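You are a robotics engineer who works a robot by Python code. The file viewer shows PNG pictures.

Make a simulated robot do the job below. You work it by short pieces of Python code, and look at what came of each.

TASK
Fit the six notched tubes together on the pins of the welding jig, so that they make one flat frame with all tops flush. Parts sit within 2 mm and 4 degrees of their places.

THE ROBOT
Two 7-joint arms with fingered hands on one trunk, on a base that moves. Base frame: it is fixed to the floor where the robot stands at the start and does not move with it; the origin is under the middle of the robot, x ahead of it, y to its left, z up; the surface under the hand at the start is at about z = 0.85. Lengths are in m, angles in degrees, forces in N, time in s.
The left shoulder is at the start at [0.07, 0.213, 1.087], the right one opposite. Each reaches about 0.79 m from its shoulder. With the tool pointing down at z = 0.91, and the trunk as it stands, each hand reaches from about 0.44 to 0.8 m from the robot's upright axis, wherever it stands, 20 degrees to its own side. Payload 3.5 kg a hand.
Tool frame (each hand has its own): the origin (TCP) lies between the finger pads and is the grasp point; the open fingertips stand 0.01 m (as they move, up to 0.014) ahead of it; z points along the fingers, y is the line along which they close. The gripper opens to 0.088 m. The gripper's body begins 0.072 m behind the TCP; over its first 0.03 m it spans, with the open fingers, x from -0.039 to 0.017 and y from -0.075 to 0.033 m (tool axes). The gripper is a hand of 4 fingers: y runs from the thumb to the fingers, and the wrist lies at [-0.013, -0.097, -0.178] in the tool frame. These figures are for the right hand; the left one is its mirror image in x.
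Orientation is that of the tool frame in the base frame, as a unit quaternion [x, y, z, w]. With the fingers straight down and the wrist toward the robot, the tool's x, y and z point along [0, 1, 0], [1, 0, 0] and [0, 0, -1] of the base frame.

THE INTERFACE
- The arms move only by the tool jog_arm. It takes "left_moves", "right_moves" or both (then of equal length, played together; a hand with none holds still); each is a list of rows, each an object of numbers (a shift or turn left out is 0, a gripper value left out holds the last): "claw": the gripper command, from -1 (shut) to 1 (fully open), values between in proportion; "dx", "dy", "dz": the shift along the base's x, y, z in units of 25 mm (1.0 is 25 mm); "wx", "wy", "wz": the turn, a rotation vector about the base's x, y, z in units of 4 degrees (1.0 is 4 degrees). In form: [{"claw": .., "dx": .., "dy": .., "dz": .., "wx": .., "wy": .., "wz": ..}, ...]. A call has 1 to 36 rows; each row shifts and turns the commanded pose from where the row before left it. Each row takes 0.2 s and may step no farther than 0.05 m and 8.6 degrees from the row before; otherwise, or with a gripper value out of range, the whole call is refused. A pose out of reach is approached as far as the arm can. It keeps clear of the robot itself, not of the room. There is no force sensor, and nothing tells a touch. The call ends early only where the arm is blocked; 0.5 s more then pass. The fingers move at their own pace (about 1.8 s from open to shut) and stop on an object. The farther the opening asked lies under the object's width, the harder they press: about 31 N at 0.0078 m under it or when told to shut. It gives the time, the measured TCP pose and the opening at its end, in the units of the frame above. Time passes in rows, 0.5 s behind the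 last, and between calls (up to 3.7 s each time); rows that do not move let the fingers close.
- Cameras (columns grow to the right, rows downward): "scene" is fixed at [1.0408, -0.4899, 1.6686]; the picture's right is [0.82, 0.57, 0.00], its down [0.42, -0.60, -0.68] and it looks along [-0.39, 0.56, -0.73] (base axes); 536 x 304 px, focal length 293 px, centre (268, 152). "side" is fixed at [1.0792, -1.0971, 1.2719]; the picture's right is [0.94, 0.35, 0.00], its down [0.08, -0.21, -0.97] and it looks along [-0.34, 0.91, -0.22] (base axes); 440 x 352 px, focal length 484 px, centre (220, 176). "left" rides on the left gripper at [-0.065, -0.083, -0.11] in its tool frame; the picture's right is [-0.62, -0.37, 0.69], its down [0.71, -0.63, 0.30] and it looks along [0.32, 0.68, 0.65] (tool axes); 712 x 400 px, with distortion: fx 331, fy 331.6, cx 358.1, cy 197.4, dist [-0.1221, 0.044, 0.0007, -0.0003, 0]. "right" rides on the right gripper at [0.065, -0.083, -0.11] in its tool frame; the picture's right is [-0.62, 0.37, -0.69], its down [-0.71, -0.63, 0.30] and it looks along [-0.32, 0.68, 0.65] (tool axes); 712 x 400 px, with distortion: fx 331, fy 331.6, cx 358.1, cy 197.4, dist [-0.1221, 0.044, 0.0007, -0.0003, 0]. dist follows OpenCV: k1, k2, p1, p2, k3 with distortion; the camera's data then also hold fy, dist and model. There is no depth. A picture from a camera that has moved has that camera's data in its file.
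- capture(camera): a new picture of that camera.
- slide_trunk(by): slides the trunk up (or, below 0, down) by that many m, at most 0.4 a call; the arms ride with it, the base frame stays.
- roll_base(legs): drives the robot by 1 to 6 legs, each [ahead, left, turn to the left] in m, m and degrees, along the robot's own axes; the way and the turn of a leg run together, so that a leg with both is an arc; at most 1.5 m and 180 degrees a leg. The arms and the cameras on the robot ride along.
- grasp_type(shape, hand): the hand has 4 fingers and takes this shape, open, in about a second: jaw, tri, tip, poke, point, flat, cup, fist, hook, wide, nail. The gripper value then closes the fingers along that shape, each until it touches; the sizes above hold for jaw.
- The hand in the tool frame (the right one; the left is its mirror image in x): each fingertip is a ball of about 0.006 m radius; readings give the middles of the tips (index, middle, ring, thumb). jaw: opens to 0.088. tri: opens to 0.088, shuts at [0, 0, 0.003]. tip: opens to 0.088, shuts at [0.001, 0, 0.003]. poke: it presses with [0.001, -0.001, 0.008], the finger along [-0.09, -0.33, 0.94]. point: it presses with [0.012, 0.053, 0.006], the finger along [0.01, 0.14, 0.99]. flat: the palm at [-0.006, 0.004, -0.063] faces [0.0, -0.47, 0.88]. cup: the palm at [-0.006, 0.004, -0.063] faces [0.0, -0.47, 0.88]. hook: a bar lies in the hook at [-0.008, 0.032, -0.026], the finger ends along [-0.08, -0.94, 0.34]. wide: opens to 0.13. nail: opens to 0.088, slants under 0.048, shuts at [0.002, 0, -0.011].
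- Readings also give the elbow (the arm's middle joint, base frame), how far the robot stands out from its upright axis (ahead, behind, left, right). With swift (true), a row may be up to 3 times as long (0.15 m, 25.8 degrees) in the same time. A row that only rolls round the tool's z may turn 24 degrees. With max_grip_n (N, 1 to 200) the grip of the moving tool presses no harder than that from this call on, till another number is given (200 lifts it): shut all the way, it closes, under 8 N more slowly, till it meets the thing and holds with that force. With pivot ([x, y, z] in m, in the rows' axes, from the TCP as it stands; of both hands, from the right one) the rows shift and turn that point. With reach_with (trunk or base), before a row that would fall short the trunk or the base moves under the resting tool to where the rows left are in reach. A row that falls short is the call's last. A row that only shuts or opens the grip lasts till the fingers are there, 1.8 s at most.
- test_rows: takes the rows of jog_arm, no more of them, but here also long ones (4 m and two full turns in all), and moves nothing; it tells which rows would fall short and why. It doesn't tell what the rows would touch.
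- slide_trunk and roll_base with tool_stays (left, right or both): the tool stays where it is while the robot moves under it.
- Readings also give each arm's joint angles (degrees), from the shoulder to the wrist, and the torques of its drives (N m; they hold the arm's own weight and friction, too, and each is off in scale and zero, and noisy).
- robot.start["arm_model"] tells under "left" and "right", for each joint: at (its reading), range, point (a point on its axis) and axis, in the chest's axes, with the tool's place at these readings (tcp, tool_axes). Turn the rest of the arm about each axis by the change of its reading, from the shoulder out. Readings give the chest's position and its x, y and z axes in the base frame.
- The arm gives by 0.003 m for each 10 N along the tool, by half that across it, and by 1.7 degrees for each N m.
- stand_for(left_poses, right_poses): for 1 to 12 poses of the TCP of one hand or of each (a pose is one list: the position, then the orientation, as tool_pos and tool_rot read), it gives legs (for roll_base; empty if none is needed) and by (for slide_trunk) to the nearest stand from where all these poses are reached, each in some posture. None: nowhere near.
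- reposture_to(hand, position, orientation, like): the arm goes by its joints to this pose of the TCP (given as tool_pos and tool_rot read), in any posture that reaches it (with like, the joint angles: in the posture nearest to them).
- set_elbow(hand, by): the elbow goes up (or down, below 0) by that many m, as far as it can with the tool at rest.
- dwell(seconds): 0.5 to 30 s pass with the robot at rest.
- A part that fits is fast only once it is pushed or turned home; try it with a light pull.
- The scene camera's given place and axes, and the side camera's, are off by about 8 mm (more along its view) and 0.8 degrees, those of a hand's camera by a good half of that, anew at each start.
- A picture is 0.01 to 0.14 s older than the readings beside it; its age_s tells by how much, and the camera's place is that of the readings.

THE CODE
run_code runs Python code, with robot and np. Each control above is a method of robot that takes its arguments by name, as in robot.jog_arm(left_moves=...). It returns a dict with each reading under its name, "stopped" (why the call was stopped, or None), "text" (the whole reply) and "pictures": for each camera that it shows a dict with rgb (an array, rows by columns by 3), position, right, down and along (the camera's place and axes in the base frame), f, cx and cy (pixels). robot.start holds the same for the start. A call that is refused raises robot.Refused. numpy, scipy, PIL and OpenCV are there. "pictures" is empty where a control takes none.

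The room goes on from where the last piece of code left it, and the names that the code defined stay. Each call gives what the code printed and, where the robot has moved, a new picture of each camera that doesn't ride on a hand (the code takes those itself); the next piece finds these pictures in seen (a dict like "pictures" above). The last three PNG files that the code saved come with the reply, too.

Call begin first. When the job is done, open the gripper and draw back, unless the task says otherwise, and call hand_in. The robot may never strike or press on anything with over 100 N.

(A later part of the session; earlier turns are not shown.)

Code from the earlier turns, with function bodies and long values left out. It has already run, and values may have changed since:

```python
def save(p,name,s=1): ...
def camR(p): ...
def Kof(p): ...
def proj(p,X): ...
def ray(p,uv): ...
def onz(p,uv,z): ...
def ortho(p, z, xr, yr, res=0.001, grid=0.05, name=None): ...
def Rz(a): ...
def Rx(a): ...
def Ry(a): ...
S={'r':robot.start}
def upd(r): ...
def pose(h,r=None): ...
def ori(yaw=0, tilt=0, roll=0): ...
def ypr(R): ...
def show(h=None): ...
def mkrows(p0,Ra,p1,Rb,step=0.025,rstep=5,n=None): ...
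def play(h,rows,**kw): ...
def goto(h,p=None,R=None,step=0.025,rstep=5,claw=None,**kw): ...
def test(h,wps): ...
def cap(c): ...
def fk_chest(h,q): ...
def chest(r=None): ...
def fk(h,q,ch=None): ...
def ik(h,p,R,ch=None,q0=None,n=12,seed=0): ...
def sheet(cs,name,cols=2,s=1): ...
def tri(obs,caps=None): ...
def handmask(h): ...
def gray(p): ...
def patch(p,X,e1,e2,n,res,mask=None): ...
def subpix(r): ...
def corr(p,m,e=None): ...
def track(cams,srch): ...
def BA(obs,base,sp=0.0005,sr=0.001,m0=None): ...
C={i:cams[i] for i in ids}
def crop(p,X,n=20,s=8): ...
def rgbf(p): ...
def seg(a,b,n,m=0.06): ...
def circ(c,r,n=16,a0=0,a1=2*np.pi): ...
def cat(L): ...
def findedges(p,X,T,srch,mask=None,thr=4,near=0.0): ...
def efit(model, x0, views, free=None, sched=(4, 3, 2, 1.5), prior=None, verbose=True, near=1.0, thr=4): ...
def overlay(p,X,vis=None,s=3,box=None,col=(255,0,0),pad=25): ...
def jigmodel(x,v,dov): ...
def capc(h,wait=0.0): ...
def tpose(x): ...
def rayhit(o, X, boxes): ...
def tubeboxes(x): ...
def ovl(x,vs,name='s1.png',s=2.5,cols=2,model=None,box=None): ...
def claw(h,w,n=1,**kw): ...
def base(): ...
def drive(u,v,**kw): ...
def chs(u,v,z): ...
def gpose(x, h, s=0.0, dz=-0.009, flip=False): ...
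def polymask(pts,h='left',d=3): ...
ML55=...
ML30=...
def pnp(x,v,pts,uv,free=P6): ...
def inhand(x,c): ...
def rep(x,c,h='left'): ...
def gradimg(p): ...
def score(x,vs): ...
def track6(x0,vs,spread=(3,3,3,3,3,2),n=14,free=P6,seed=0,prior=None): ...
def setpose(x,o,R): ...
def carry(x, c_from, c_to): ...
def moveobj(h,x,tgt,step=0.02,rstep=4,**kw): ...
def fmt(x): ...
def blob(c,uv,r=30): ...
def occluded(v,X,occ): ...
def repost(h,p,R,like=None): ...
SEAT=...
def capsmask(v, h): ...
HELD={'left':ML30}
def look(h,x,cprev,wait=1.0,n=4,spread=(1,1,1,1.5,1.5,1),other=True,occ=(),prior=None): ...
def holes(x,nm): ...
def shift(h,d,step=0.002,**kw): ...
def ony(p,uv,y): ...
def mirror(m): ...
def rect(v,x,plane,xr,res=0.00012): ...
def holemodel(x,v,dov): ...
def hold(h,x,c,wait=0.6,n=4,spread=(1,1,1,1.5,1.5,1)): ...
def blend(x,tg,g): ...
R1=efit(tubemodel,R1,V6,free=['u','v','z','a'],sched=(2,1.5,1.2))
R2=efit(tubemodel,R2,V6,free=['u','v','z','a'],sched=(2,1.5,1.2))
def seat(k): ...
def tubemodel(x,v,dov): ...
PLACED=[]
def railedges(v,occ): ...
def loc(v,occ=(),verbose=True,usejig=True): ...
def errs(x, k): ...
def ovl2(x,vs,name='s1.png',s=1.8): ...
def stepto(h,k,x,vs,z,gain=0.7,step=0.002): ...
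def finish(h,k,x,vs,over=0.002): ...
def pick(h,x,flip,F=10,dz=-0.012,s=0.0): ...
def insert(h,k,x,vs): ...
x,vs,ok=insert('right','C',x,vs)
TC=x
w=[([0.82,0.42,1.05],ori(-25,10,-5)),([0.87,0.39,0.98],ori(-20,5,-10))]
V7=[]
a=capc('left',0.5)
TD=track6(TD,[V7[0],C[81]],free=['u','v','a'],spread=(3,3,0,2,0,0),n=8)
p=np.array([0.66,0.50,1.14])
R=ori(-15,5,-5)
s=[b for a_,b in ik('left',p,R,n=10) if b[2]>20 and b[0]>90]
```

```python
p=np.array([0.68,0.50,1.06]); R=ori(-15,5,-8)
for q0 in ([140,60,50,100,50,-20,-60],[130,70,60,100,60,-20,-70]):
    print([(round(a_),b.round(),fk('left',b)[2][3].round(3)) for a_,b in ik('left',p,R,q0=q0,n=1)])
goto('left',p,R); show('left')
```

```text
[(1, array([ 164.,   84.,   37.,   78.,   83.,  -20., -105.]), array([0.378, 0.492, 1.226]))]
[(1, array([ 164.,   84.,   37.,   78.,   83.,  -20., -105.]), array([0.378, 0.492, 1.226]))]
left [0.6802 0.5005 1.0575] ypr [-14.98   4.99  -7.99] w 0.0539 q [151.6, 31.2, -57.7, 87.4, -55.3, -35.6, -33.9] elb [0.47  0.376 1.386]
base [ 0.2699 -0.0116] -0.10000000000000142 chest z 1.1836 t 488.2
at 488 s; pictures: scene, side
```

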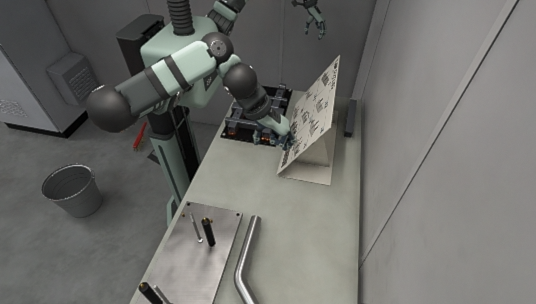

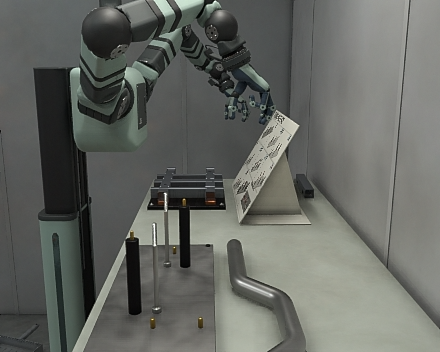

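```python
def clear(h):
    _,_,pts=fk(h,S['r'][h+'_joint angles']); p,R=pose(h); sx=1 if h=='right' else -1
    caps={'fore':(pts[3],pts[4],0.055),'wrist':(pts[4],pts[6],0.045),'hand':(pts[6],p+R@[0,0,-0.06],0.04),'cam':(p+R@[0.065*sx,-0.085,-0.11],p+R@[0.075*sx,-0.105,-0.135],0.022)}
    a,b=np.meshgrid(np.linspace(0,1,43),np.linspace(0,1,31)); a=a.reshape(-1,1); b=b.reshape(-1,1)
    G=(np.array([0.661,0.24,0.856])*(1-a)+np.array([0.68,-0.185,0.856])*a)*(1-b)+(np.array([0.804,0.244,1.113])*(1-a)+np.array([0.821,-0.176,1.113])*a)*b
    out={}
    for k,(A,B,r) in caps.items():
        t=np.clip((G-A)@(B-A)/((B-A)@(B-A)),0,1); out[k]=round(float(np.linalg.norm(G-A-t[:,None]*(B-A),axis=1).min()-r),3)
    return out
V8=[]
for p,R in [([0.80,0.42,0.99],ori(-10,3,-10)),([0.85,0.37,0.96],ori(-5,0,-10)),([0.885,0.33,0.93],ori(0,0,-10))]:
    goto('left',p,R,step=0.015); show('left'); cl=clear('left'); print(cl)
    a=capc('left',0.5); a['mask']=ML55; V8.append(a)
    if min(cl.values())<0.04: break
x=track6(TD,V8[-1:],free=['u','v','a'],spread=(5,3,0,2,0,0),n=8)
x=efit(tubemodel,x,V8,free=['u','v','a','z'],sched=(3,2,1.5))
ovl(x,V8,'s1.png',s=1.5,cols=1,box=(0,0,712,400))
```

```text
left [0.7992 0.4198 0.9917] ypr [ -9.83   3.02 -10.  ] w 0.0539 q [134.5, 26.7, -35.6, 83.4, -44.2, -20.9, -21.8] elb [0.542 0.349 1.345]
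base [ 0.2699 -0.0117] -0.10000000000000142 chest z 1.1843 t 490.8
{'fore': 0.244, 'wrist': 0.184, 'hand': 0.149, 'cam': 0.144}
left [0.8496 0.37   0.9583] ypr [-4.9  -0.19 -9.68] w 0.0539 q [127.7, 21.5, -26.7, 83.9, -36.9, -9.4, -15.4] elb [0.574 0.32  1.329]
base [ 0.2699 -0.0117] -0.10000000000000142 chest z 1.1843 t 492.9
{'fore': 0.169, 'wrist': 0.123, 'hand': 0.117, 'cam': 0.069}
left [0.8839 0.3277 0.9304] ypr [ -0.24   0.26 -10.  ] w 0.0539 q [121.6, 16.6, -19.9, 80.6, -29.3, -5.1, -6.6] elb [0.596 0.292 1.307]
base [ 0.2699 -0.0117] -0.10000000000000142 chest z 1.1843 t 494.8
{'fore': 0.105, 'wrist': 0.082, 'hand': 0.088, 'cam': 0.013}
scores [141, 60, 60, 59, 59, 57] n [163] med 0.089 u=0.9103(0.0000) v=0.1944(0.0001) a=88.8935(0.0352)
n [101, 163, 165] med 0.151 u=0.9109(0.0001) v=0.1946(0.0001) a=88.9238(0.0292) z=0.8781(0.0001)
at 495 s; pictures: scene, side, s1.png
```

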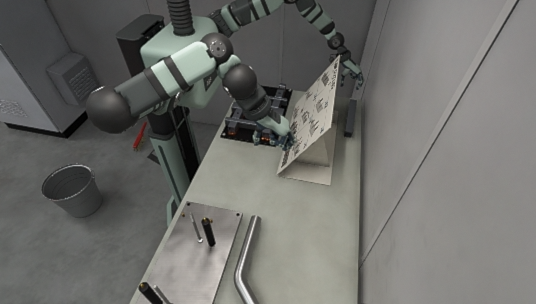

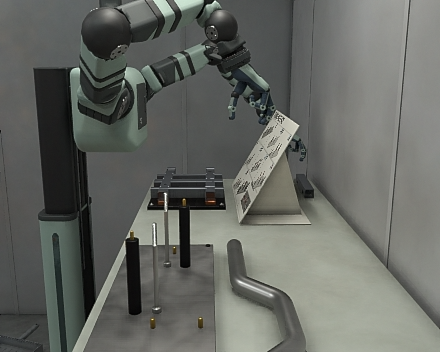

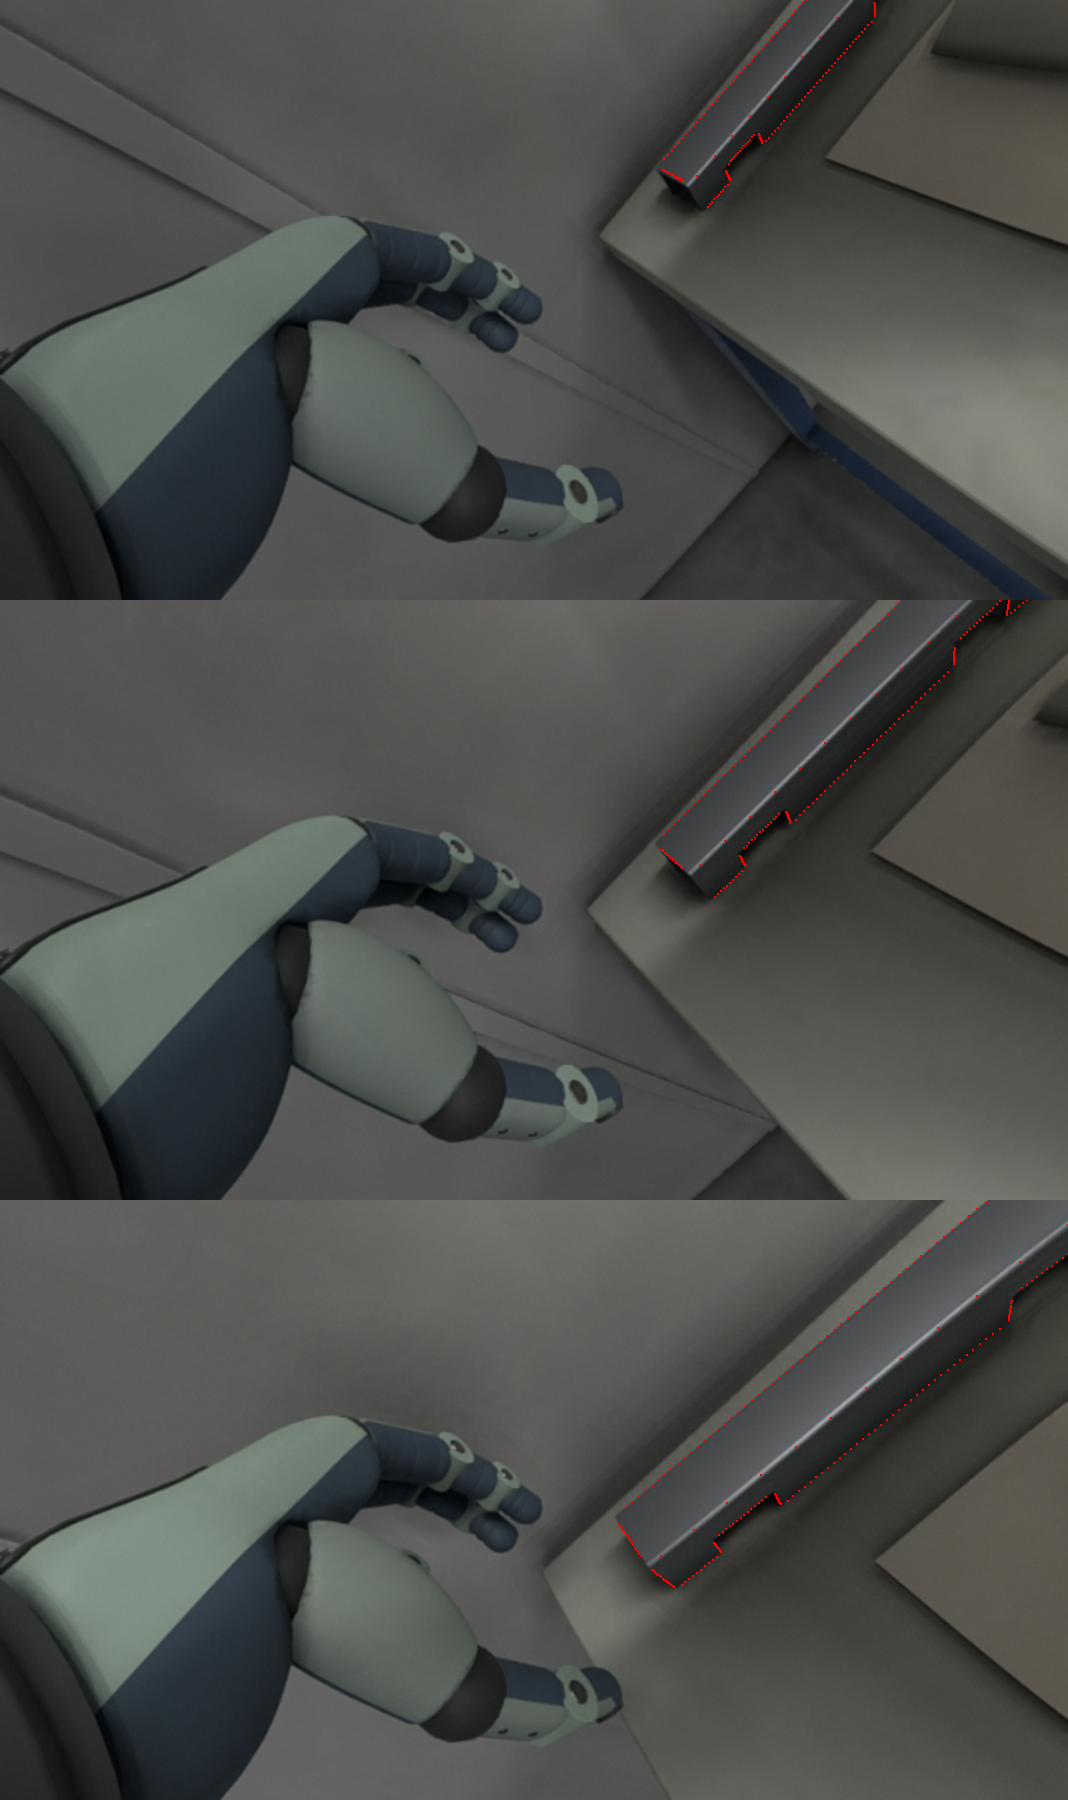

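```python
TD=dict(x,z=0.879,u=0.9106)
g,_=gpose(TD,'left',0.096,dz=-0.007); Rg=ori(-1.1,0,-12); print(g)
goto('left',[0.89,0.35,0.915],Rg,step=0.01,claw=0.047/0.044-1); print(clear('left'))
goto('left',[g[0]+0.0007,0.335,0.885],Rg,step=0.008); print(clear('left'))
goto('left',[g[0]+0.0007,0.335,g[2]],Rg,step=0.006); print(clear('left')); show('left')
a=capc('left',0.5); a['mask']=ML55|ML30
x=efit(tubemodel,TD,[a],free=['u','v','a'],sched=(4,3,2,1.5))
ovl(x,[a],'s1.png',s=1.8,cols=1,box=(0,0,712,400))
```

```text
[0.9124 0.2906 0.872 ]
goto err [ 0.0013  0.003  -0.0023] 0.36041214548013856
{'fore': 0.127, 'wrist': 0.112, 'hand': 0.12, 'cam': 0.044}
goto err [-0.0005 -0.0027  0.0018] 0.7103633524655132
{'fore': 0.1, 'wrist': 0.101, 'hand': 0.118, 'cam': 0.04}
{'fore': 0.097, 'wrist': 0.103, 'hand': 0.123, 'cam': 0.047}
left [0.912  0.3363 0.8727] ypr [ -1.36   0.16 -11.98] w 0.0465 q [106.8, 20.9, -14.0, 62.5, -30.6, -8.5, -4.7] elb [0.612 0.313 1.235]
base [ 0.2699 -0.0117] -0.10000000000000142 chest z 1.1833 t 498.9
n [137] med 0.118 u=0.9107(0.0001) v=0.1951(0.0000) a=88.9686(0.0539)
at 499 s; pictures: scene, side, s1.png
```

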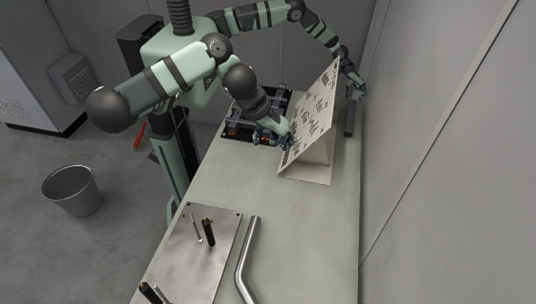

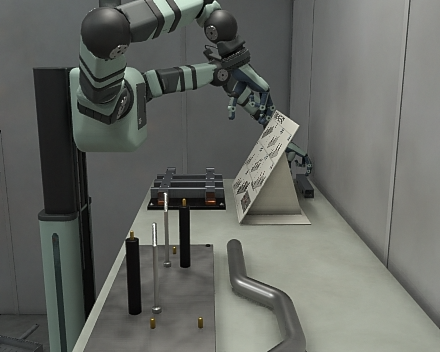

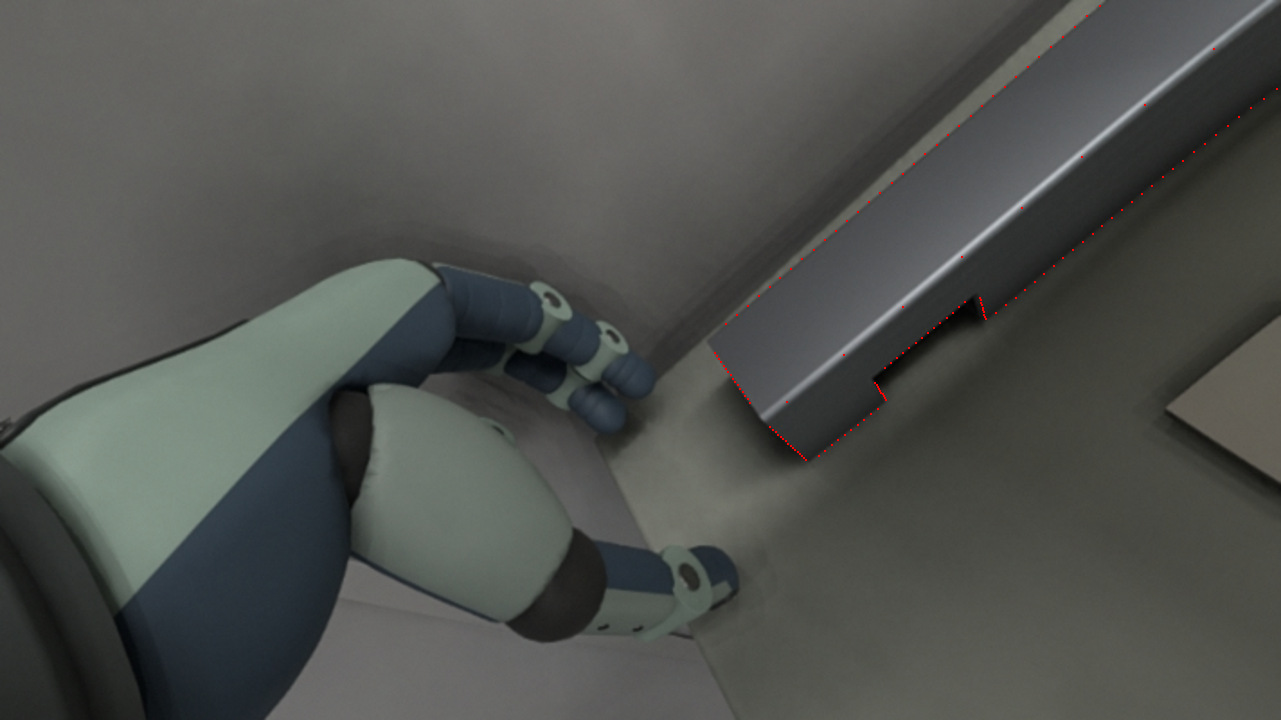

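```python
goto('left',[g[0],0.2925,g[2]],Rg,step=0.006); print(clear('left')); show('left')
claw('left',0,1,max_grip_n=9); a=capc('left',0.5); a['mask']=ML30
x=efit(tubemodel,x,[a],free=['u','v','a'],sched=(5,3,2,1.5))
shift('left',[-0.004,0.105,0.0],0.007); b=capc('left',0.5); b['mask']=ML30; show('left')
x=track6(dict(x,v=x['v']+0.105,u=x['u']-0.003),[b],free=['u','v','a'],spread=(2,2,0,1.5,0,0),n=6)
claw('left',0.05,1); b=capc('left',0.5); b['mask']=ML55|ML30
x=track6(x,[b],free=['u','v','a'],spread=(1,1,0,1,0,0),n=4)
ovl(x,[b],'s1.png',s=1.8,cols=1,box=(0,0,712,400))
```

```text
{'fore': 0.057, 'wrist': 0.06, 'hand': 0.089, 'cam': 0.027}
left [0.9124 0.2939 0.8704] ypr [ -1.27   0.17 -11.99] w 0.0471 q [109.1, 15.7, -12.7, 69.1, -27.0, -4.2, -3.2] elb [0.619 0.285 1.249]
base [ 0.2699 -0.0117] -0.10000000000000142 chest z 1.1829 t 501.4
n [107] med 0.354 u=0.9093(0.0001) v=0.1944(0.0001) a=89.5633(0.0726)
left [0.9104 0.3982 0.8702] ypr [ -1.37   0.25 -12.05] w 0.026 q [101.2, 29.0, -12.6, 49.4, -35.0, -16.7, -5.4] elb [0.601 0.352 1.205]
base [ 0.2699 -0.0116] -0.10000000000000142 chest z 1.1845 t 507.7
scores [68, 68, 68, 68, 68, 68] n [96] med 0.31 u=0.9061(0.0001) v=0.3002(0.0001) a=89.3859(0.0668)
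scores [79, 79, 79, 79] n [91] med 0.12 u=0.9077(0.0000) v=0.3007(0.0001) a=89.5493(0.0431)
at 510 s; pictures: scene, side, s1.png
```

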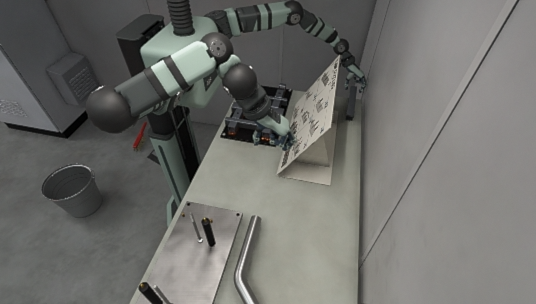

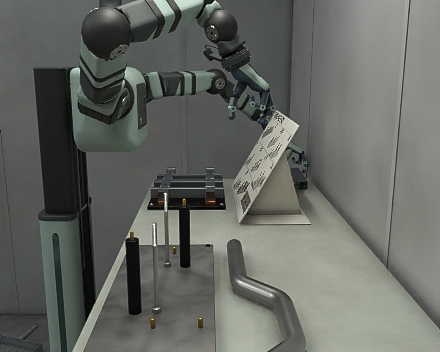

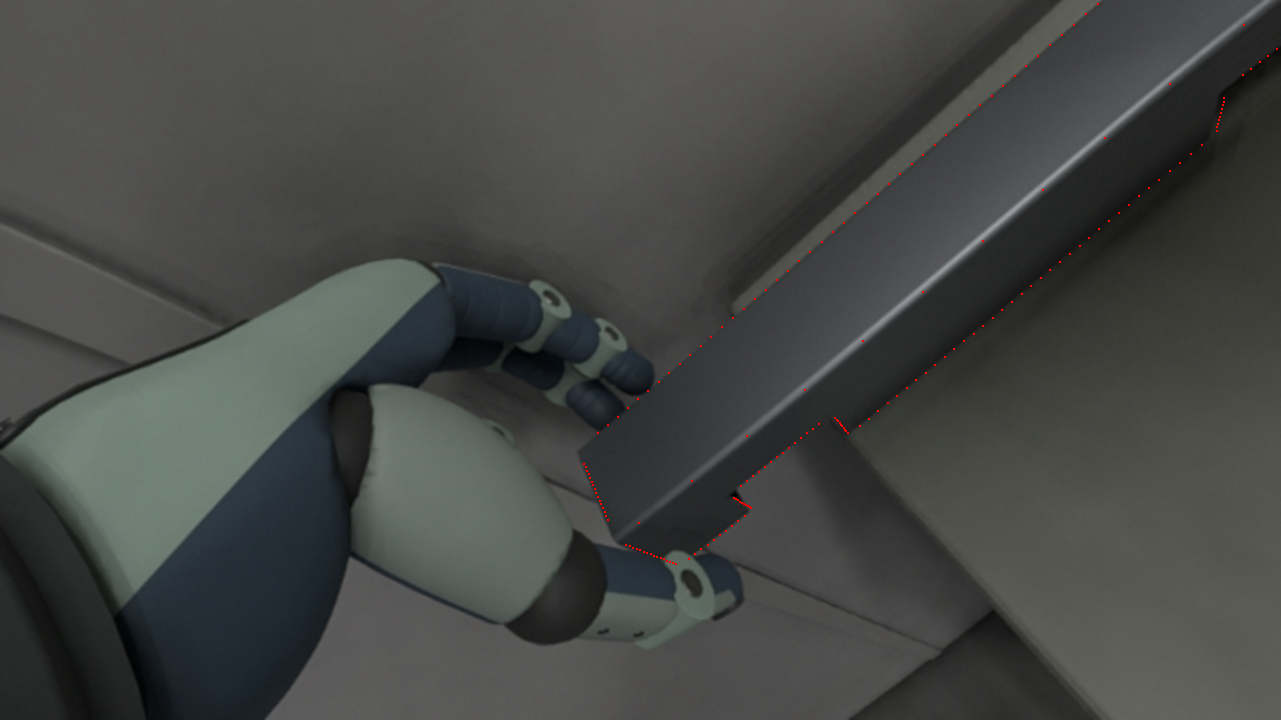

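```python
TD=x
g,_=gpose(TD,'left',0.0,dz=-0.0115); Rg=ori(TD['a']-90,0,-12)
goto('left',[g[0]+0.0008,0.385,0.8705],Rg,step=0.004)
goto('left',[g[0],0.33,0.869],Rg,step=0.008); a=capc('left',0.5); a['mask']=ML55|ML30
x=efit(tubemodel,TD,[a],free=['u','v','a'],sched=(5,3,2,1.5))
g,_=gpose(x,'left',0.0,dz=-0.0115)
goto('left',g,Rg,step=0.006); print(clear('left')); show('left')
HELD['left']=ML30
claw('left',0,1,max_grip_n=11); a=capc('left',1.0); a['mask']=ML30
x=track6(x,[a],n=4,spread=(1,1,0.5,1,0.5,0.5)); rep(x,a,'left')
shift('left',[0,0.015,0.012],0.003); x,c=hold('left',x,a,wait=1.0,n=8,spread=(1,1,1,2,2,2)); print(clear('left'))
ovl(x,[c],'s1.png',s=1.8,cols=1,box=(0,0,712,400))
```

```text
n [154] med 0.145 u=0.9078(0.0000) v=0.3016(0.0000) a=89.4860(0.0219)
{'fore': 0.067, 'wrist': 0.067, 'hand': 0.092, 'cam': 0.027}
left [0.9078 0.3012 0.8677] ypr [ -0.71   0.32 -12.05] w 0.0505 q [109.1, 16.8, -12.7, 69.9, -27.0, -3.7, -4.1] elb [0.618 0.293 1.246]
base [ 0.2699 -0.0117] -0.10000000000000142 chest z 1.1846 t 515.1
scores [140, 140, 140, 140] n [144] med 0.09 u=0.9056(0.0001) v=0.3000(0.0001) z=0.8775(0.0001) a=89.9693(0.0516) p=0.0915(0.0624) r=-0.4028(0.2334)
   inhand [-2.9197 -2.0293 -9.2858] 0.5175687217937938 w 0.0237 [[-0.0069, 0.0169, 0.0043], [0.0071, 0.0169, 0.0042], [0.0216, -0.0049, -0.0547], [0.0007, -0.0207, 0.003]]
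scores [147, 147, 147, 147, 147, 147] n [167] med 0.089 u=0.9061(0.0001) v=0.3153(0.0001) z=0.8889(0.0001) a=89.6911(0.0421) p=0.8387(0.0603) r=-0.0153(0.1908)
   inhand [ -2.2516  -2.9338 -10.4276] 0.239378788431026 w 0.023 [[-0.0069, 0.0169, 0.0043], [0.0071, 0.0169, 0.0042], [0.0212, -0.0036, -0.0557], [0.0007, -0.0207, 0.003]]
{'fore': 0.081, 'wrist': 0.081, 'hand': 0.101, 'cam': 0.029}
at 521 s; pictures: scene, side, s1.png
```

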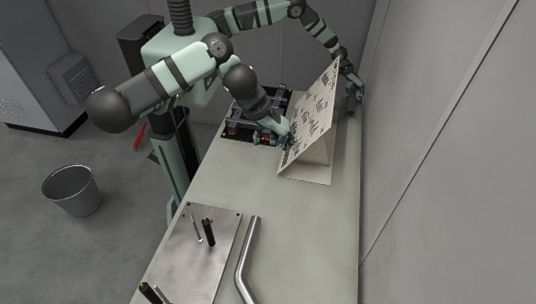

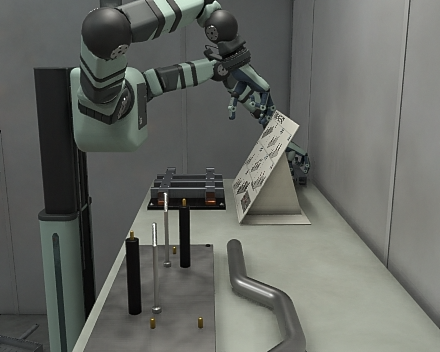

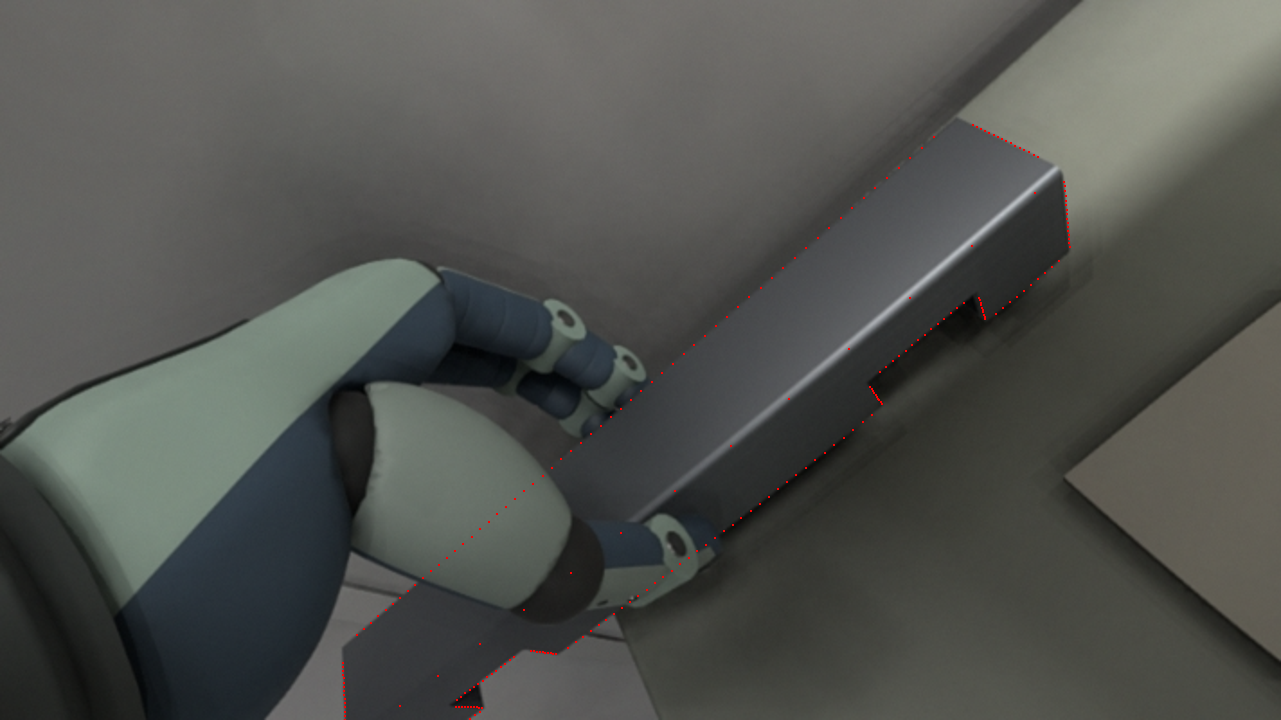

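```python
def objway(h,x,tgs):
    o,R=tpose(x); p,Rt=pose(h); w=[]
    for tg in tgs:
        o2,R2_=tpose(dict(x,**tg)); D=R2_@R.T; w.append((o2+D@(p-o),D@Rt))
    return w
T1=dict(u=0.89,v=0.39,z=0.90,a=90,p=0,r=0); T2=dict(T1,u=0.78,z=0.955); T3=dict(T2,a=45,u=0.76,v=0.37); T4=dict(T2,a=1.84,u=0.74,v=0.33)
t=test('left',objway('left',x,[T1,T2,T3,T4])); print(t[:300])
if t.startswith('every'):
    y=moveobj('left',x,T1,step=0.01); print(clear('left'))
    y=moveobj('left',y,T2,step=0.012); print(clear('left'))
    y=moveobj('left',y,T3,rstep=4); y=moveobj('left',y,T4,rstep=4); print(clear('left'))
    x,c=hold('left',x,c,n=6)
    drive(0.04,-0.01); x,c=hold('left',x,c,n=6); show()
ovl(x,[c],'s1.png',s=1.5,cols=1,box=(0,0,712,400))
```

```text
every row is in reach
left fingertips at the last pose, as now bent (base frame): [[0.582, 0.542, 0.943], [0.595, 0.547, 0.94], [0.611, 0.575, 0.995], [0.574, 0.58, 0.942]]
{'fore': 0.149, 'wrist': 0.149, 'hand': 0.158, 'cam': 0.081}
{'fore': 0.214, 'wrist': 0.15, 'hand': 0.122, 'cam': 0.105}
{'fore': 0.181, 'wrist': 0.106, 'hand': 0.048, 'cam': 0.163}
scores [144, 144, 144, 143, 143, 143] n [168] med 0.101 u=0.7420(0.0001) v=0.3318(0.0001) z=0.9565(0.0001) a=2.2709(0.0406) p=0.8660(0.0588) r=0.3355(0.1995)
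   inhand [ -0.2865  -1.8458 -10.8441] 0.3980487481428554 w 0.0228 [[-0.0069, 0.0169, 0.0043], [0.0073, 0.0168, 0.0038], [0.0206, -0.0035, -0.0548], [0.0007, -0.0207, 0.003]]
scores [132, 131, 130, 129, 102, 98] n [162] med 0.129 u=0.5120(0.0001) v=0.3341(0.0001) z=0.9549(0.0001) a=2.5450(0.0474) p=0.4595(0.0796) r=0.3501(0.2297)
   inhand [ -0.382   -2.3382 -10.4387] 0.6697418122897005 w 0.0228 [[-0.0069, 0.0169, 0.0043], [0.0073, 0.0168, 0.0038], [0.0206, -0.0035, -0.0548], [0.0007, -0.0207, 0.003]]
left [0.5103 0.3318 0.9446] ypr [-88.12   0.22 -11.41] w 0.0228 q [115.1, 31.1, -17.1, 62.4, -71.4, -60.9, -58.8] elb [0.35  0.361 1.26 ]
right [ 0.4632 -0.3168  1.1495] ypr [14.96  9.91 -0.11] w 0.0576 q [157.1, 62.2, 56.0, 113.0, 80.6, -22.0, -55.8] elb [ 0.188 -0.473  1.324]
base [ 0.0429 -0.0092] 0.1999999999999993 chest z 1.1813 t 535.9
at 536 s; pictures: scene, side, s1.png
```

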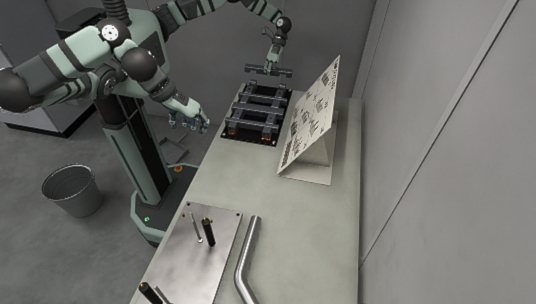

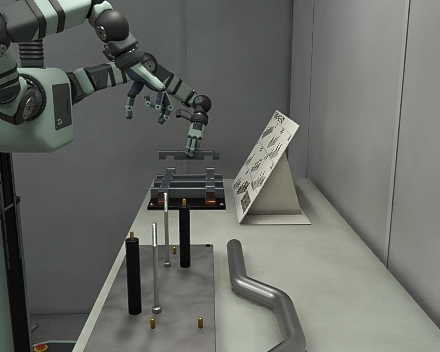

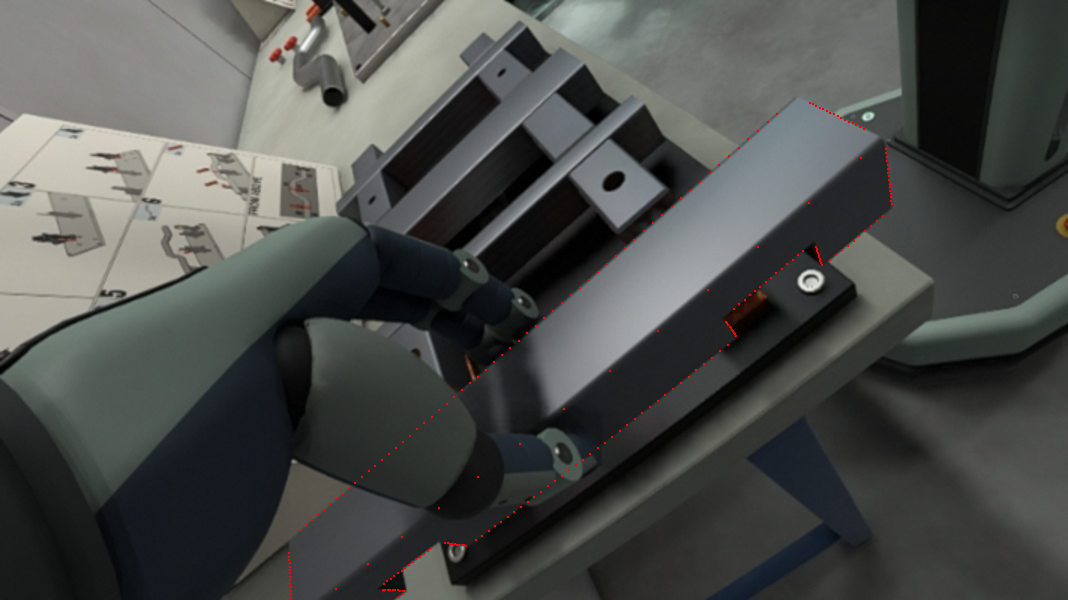

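```python
print(test('left',objway('left',x,[dict(SEAT['D'],z=0.955),dict(SEAT['D'],z=0.897)]))[:100])
goto('right',[0.50,-0.08,1.08],ori(55,5)); goto('right',[0.54,0.11,1.03],ori(72,5))
y=moveobj('left',x,dict(SEAT['D'],z=0.955),step=0.012,rstep=1)
y=moveobj('left',y,dict(SEAT['D'],z=0.940),step=0.006)
x,vs=look('left',x,c,wait=0.6,occ=[R1,R2]+PLACED); print(fmt(x),errs(x,'D').round(2)); show()
x,vs=stepto('left','D',x,vs,0.935,gain=0.8)
ovl2(x,vs,s=1.5)
```

```text
every row is in reach
left fingertips at the last pose, as now bent (base frame): [[0.392, 0.414, 0.
goto err [-0.0006 -0.0037 -0.0001] 0.21911202435241964
loc 183 pts 14 edges 275 e [ 0.4   0.22 -0.49  0.55 -0.81 -0.52] res 0.04 0.28
scores [133, 132, 132, 132] n [157] med 0.088 u=0.5189(0.0001) v=0.2748(0.0001) z=0.9406(0.0001) a=1.6839(0.0465) p=2.0252(0.0723) r=0.3515(0.2371)
loc 184 pts 4 edges 335 e [ 0.9  -0.19 -0.2  -0.6   1.38 -0.02] res 0.08 0.41
n [157, 162] med 0.138 u=0.5190(0.0000) v=0.2748(0.0001) z=0.9407(0.0000) a=1.6903(0.0261) p=2.0311(0.0377) r=0.5662(0.2149)
u=0.5190 v=0.2748 z=0.9407 a=1.69 p=2.03 r=0.57 [[-0.83  0.88 42.34]
 [-0.92  0.51 37.38]]
left [0.5178 0.2723 0.931 ] ypr [-88.55  -0.25 -11.03] w 0.0213 q [116.6, 21.6, -18.9, 72.2, -66.4, -50.9, -63.1] elb [0.367 0.319 1.277]
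right [0.5413 0.1105 1.0301] ypr [71.93  5.05 -0.49] w 0.0576 q [118.3, 0.5, 65.9, 79.3, 36.9, -23.5, -67.5] elb [ 0.378 -0.2    1.31 ]
base [ 0.0429 -0.0092] 0.1999999999999993 chest z 1.1789 t 544.8
loc 185 pts 12 edges 271 e [-0.05  0.08  0.81 -0.07  0.04 -0.8 ] res 0.04 0.24
scores [120, 120, 120, 119] n [144] med 0.119 u=0.5178(0.0001) v=0.2759(0.0001) z=0.9352(0.0001) a=2.4082(0.0444) p=0.1017(0.0758) r=-0.9749(0.2991)
loc 186 pts 4 edges 328 e [ 0.81 -0.18 -0.25 -0.58  1.24 -0.08] res 0.09 0.41
n [146, 171] med 0.164 u=0.5179(0.0000) v=0.2759(0.0001) z=0.9354(0.0001) a=2.4123(0.0309) p=0.1429(0.0409) r=-0.6653(0.2742)
>> u=0.5179 v=0.2759 z=0.9354 a=2.41 p=0.14 r=-0.67 [[-0.93, 0.54, 34.7], [-0.94, 1.94, 34.35]]
at 547 s; pictures: scene, side, s1.png
```

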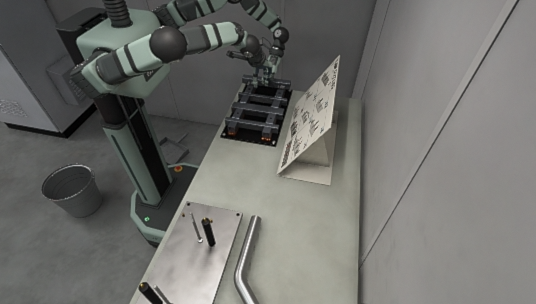

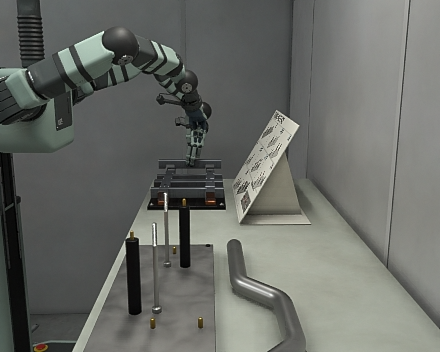

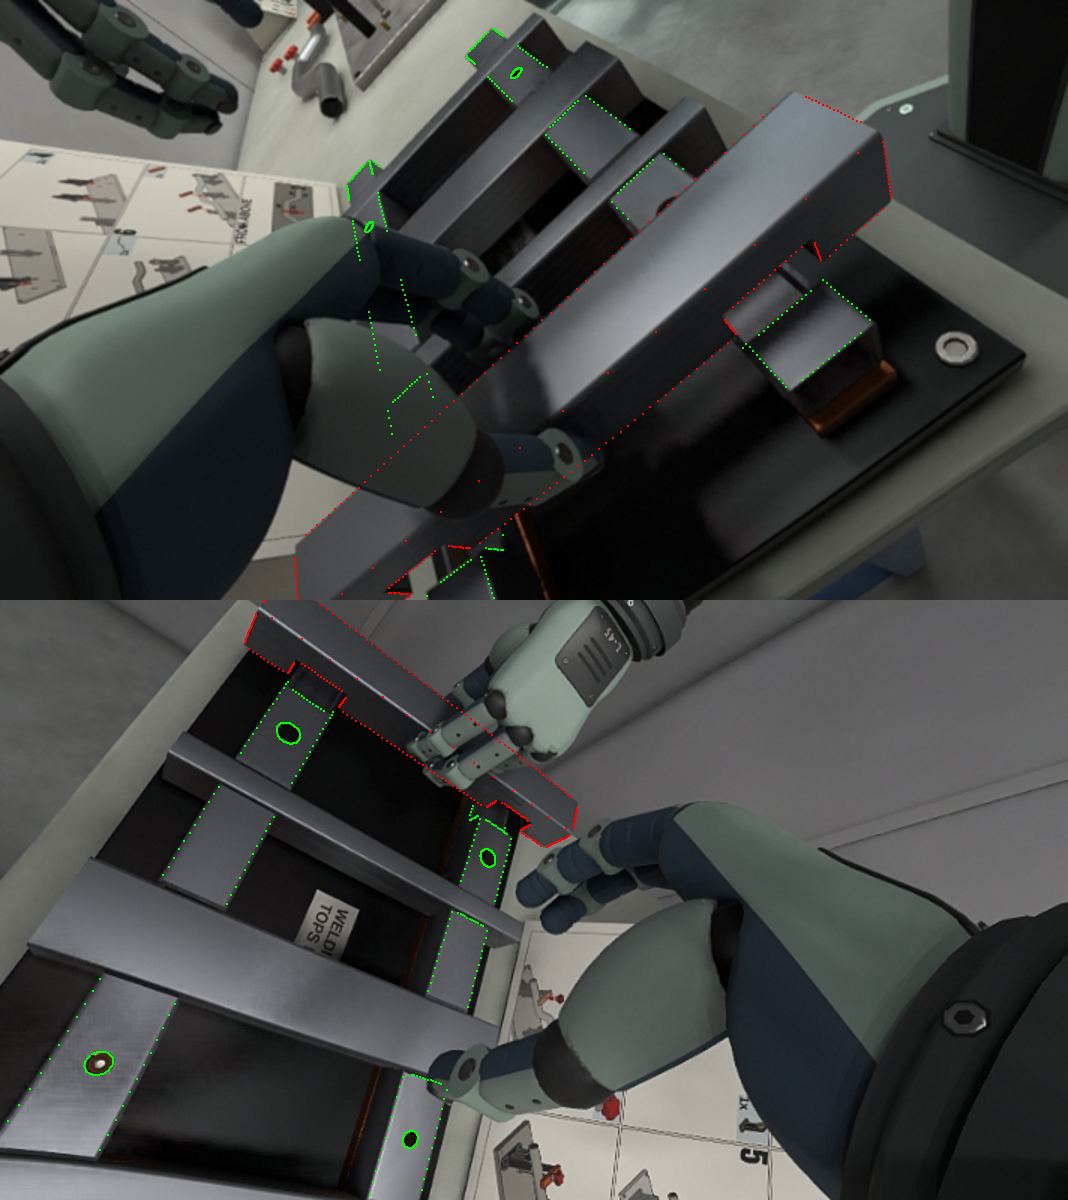

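```python
x,vs,ok=insert('left','D',x,vs); print(ok)
ovl2(x,vs,s=1.5)
```

```text
loc 187 pts 14 edges 271 e [-0.02  0.97 -0.34 -1.15 -1.49  2.19] res 0.04 0.27
scores [123, 122, 122, 121] n [145] med 0.105 u=0.5192(0.0001) v=0.2745(0.0001) z=0.9336(0.0001) a=1.8253(0.0425) p=-0.0504(0.0720) r=-0.4152(0.2353)
loc 188 pts 4 edges 323 e [ 0.8  -0.11 -0.17 -0.56  1.14 -0.15] res 0.07 0.4
n [145, 170] med 0.157 u=0.5192(0.0000) v=0.2745(0.0001) z=0.9338(0.0000) a=1.9076(0.0293) p=-0.1416(0.0395) r=-0.0854(0.2313)
>> u=0.5192 v=0.2745 z=0.9338 a=1.91 p=-0.14 r=-0.09 [[0.47, 0.0, 32.75], [0.47, 0.16, 33.09]]
loc 189 pts 12 edges 319 e [-1.02  0.79  0.47  1.93 -0.35  2.54] res 0.07 0.33
scores [97, 94, 94, 91] n [126] med 0.176 u=0.5182(0.0002) v=0.2737(0.0001) z=0.9199(0.0001) a=0.6381(0.0940) p=-0.6782(0.1326) r=0.4838(0.3885)
loc 190 pts 4 edges 299 e [ 0.72 -0.23 -0.23 -0.24  0.71  0.04] res 0.06 0.43
n [125, 168] med 0.105 u=0.5184(0.0000) v=0.2736(0.0001) z=0.9198(0.0000) a=0.5315(0.0281) p=-0.5415(0.0411) r=0.5932(0.2709)
>> u=0.5184 v=0.2736 z=0.9198 a=0.53 p=-0.54 r=0.59 [[-0.12, 1.18, 18.22], [-0.17, -2.02, 19.54]]
False
at 551 s; pictures: scene, side, s1.png
```

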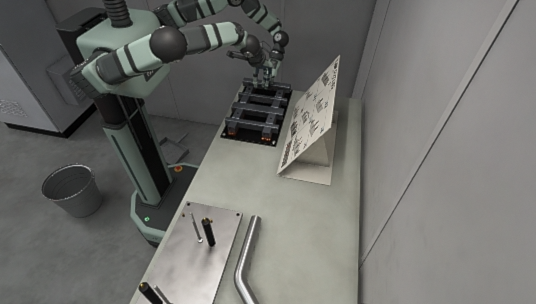

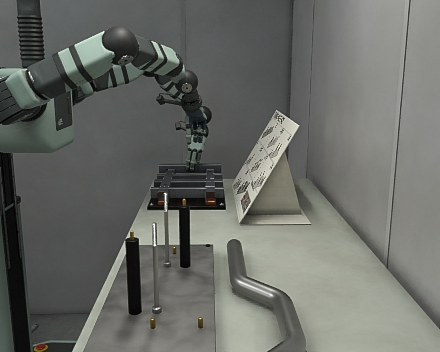

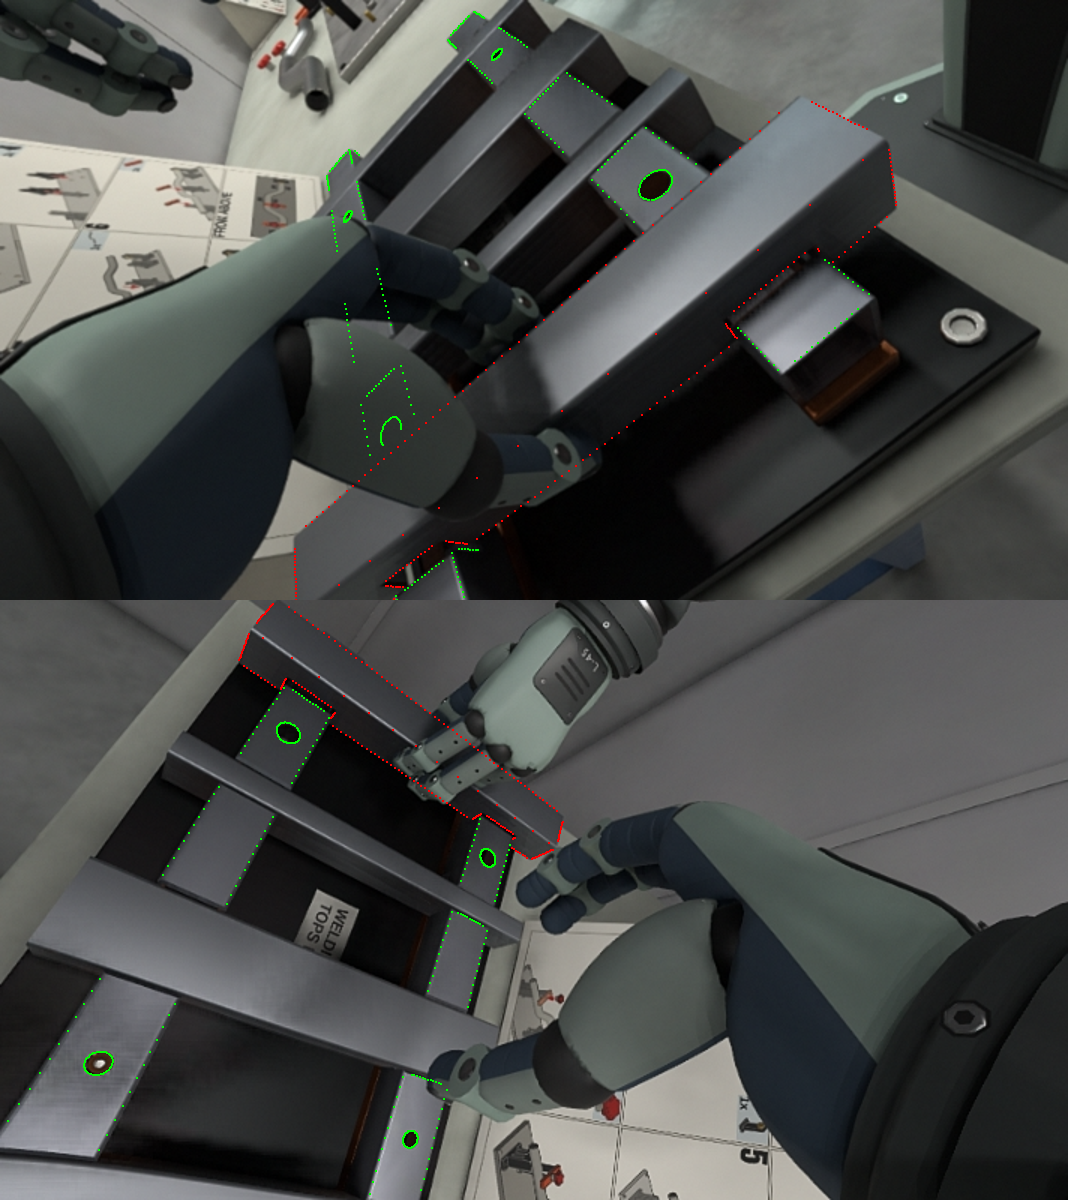

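```python
ok=False
for i in range(4):
    x,vs=stepto('left','D',x,vs,0.9185,gain=0.6)
    if np.abs(errs(x,'D')[:,:2]).max()<1.0: ok=True; break
if ok:
    x,vs=stepto('left','D',x,vs,0.909,gain=0.5,step=0.0015); e=errs(x,'D')
    ok=np.abs(e[:,:2]).max()<1.3 and e[:,2].max()<11.5
    if ok: x,vs,ok=finish('left','D',x,vs)
print(ok); ovl2(x,vs,s=1.5)
```

```text
loc 191 pts 12 edges 344 e [ 0.14 -0.12  1.15  2.83 -0.63  0.33] res 0.06 0.31
scores [94, 89, 89, 89] n [124] med 0.218 u=0.5181(0.0002) v=0.2736(0.0001) z=0.9183(0.0001) a=2.1552(0.0911) p=-0.0107(0.1160) r=1.5307(0.3362)
loc 192 pts 4 edges 297 e [ 1.04 -0.29 -0.04 -0.28  2.21 -0.06] res 0.05 0.43
n [125, 169] med 0.117 u=0.5187(0.0000) v=0.2739(0.0001) z=0.9185(0.0001) a=1.8573(0.0323) p=0.4000(0.0407) r=0.8063(0.2529)
>> u=0.5187 v=0.2739 z=0.9185 a=1.86 p=0.40 r=0.81 [[-0.27, -0.08, 18.08], [-0.28, -0.04, 17.1]]
loc 193 pts 13 edges 368 e [-0.71 -0.01  0.68  2.42 -1.93  0.39] res 0.1 0.26
scores [85, 85, 85, 85] n [112] med 0.133 u=0.5176(0.0002) v=0.2741(0.0001) z=0.9084(0.0001) a=2.2434(0.1083) p=-0.6587(0.1402) r=1.2953(0.2169)
loc 194 pts 4 edges 323 e [ 0.83 -0.19 -0.17 -0.41  1.29 -0.1 ] res 0.05 0.41
n [122, 132] med 0.155 u=0.5185(0.0001) v=0.2743(0.0001) z=0.9087(0.0001) a=1.8726(0.0396) p=-0.1258(0.0457) r=0.9792(0.2477)
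>> u=0.5185 v=0.2743 z=0.9087 a=1.87 p=-0.13 r=0.98 [[-0.21, 0.44, 7.63], [-0.21, 0.51, 7.93]]
loc 195 pts 12 edges 356 e [ 0.54 -1.07  0.78 -1.43  1.95  1.45] res 0.05 0.28
scores [74, 74, 74, 74] n [92] med 0.161 u=0.5174(0.0003) v=0.2735(0.0001) z=0.8999(0.0001) a=2.5106(0.1395) p=-0.6440(0.1767) r=1.6603(0.2282)
loc 196 pts 4 edges 354 e [ 0.52 -0.13 -0.46 -0.65 -0.02 -0.3 ] res 0.08 0.38
n [109, 129] med 0.166 u=0.5187(0.0000) v=0.2742(0.0001) z=0.9006(0.0001) a=2.0663(0.0436) p=0.0264(0.0467) r=1.4316(0.4214)
>> u=0.5187 v=0.2742 z=0.9006 a=2.07 p=0.03 r=1.43 [[-0.11, 0.34, -0.28], [-0.11, 0.89, -0.34]]
True
at 557 s; pictures: scene, side, s1.png
```

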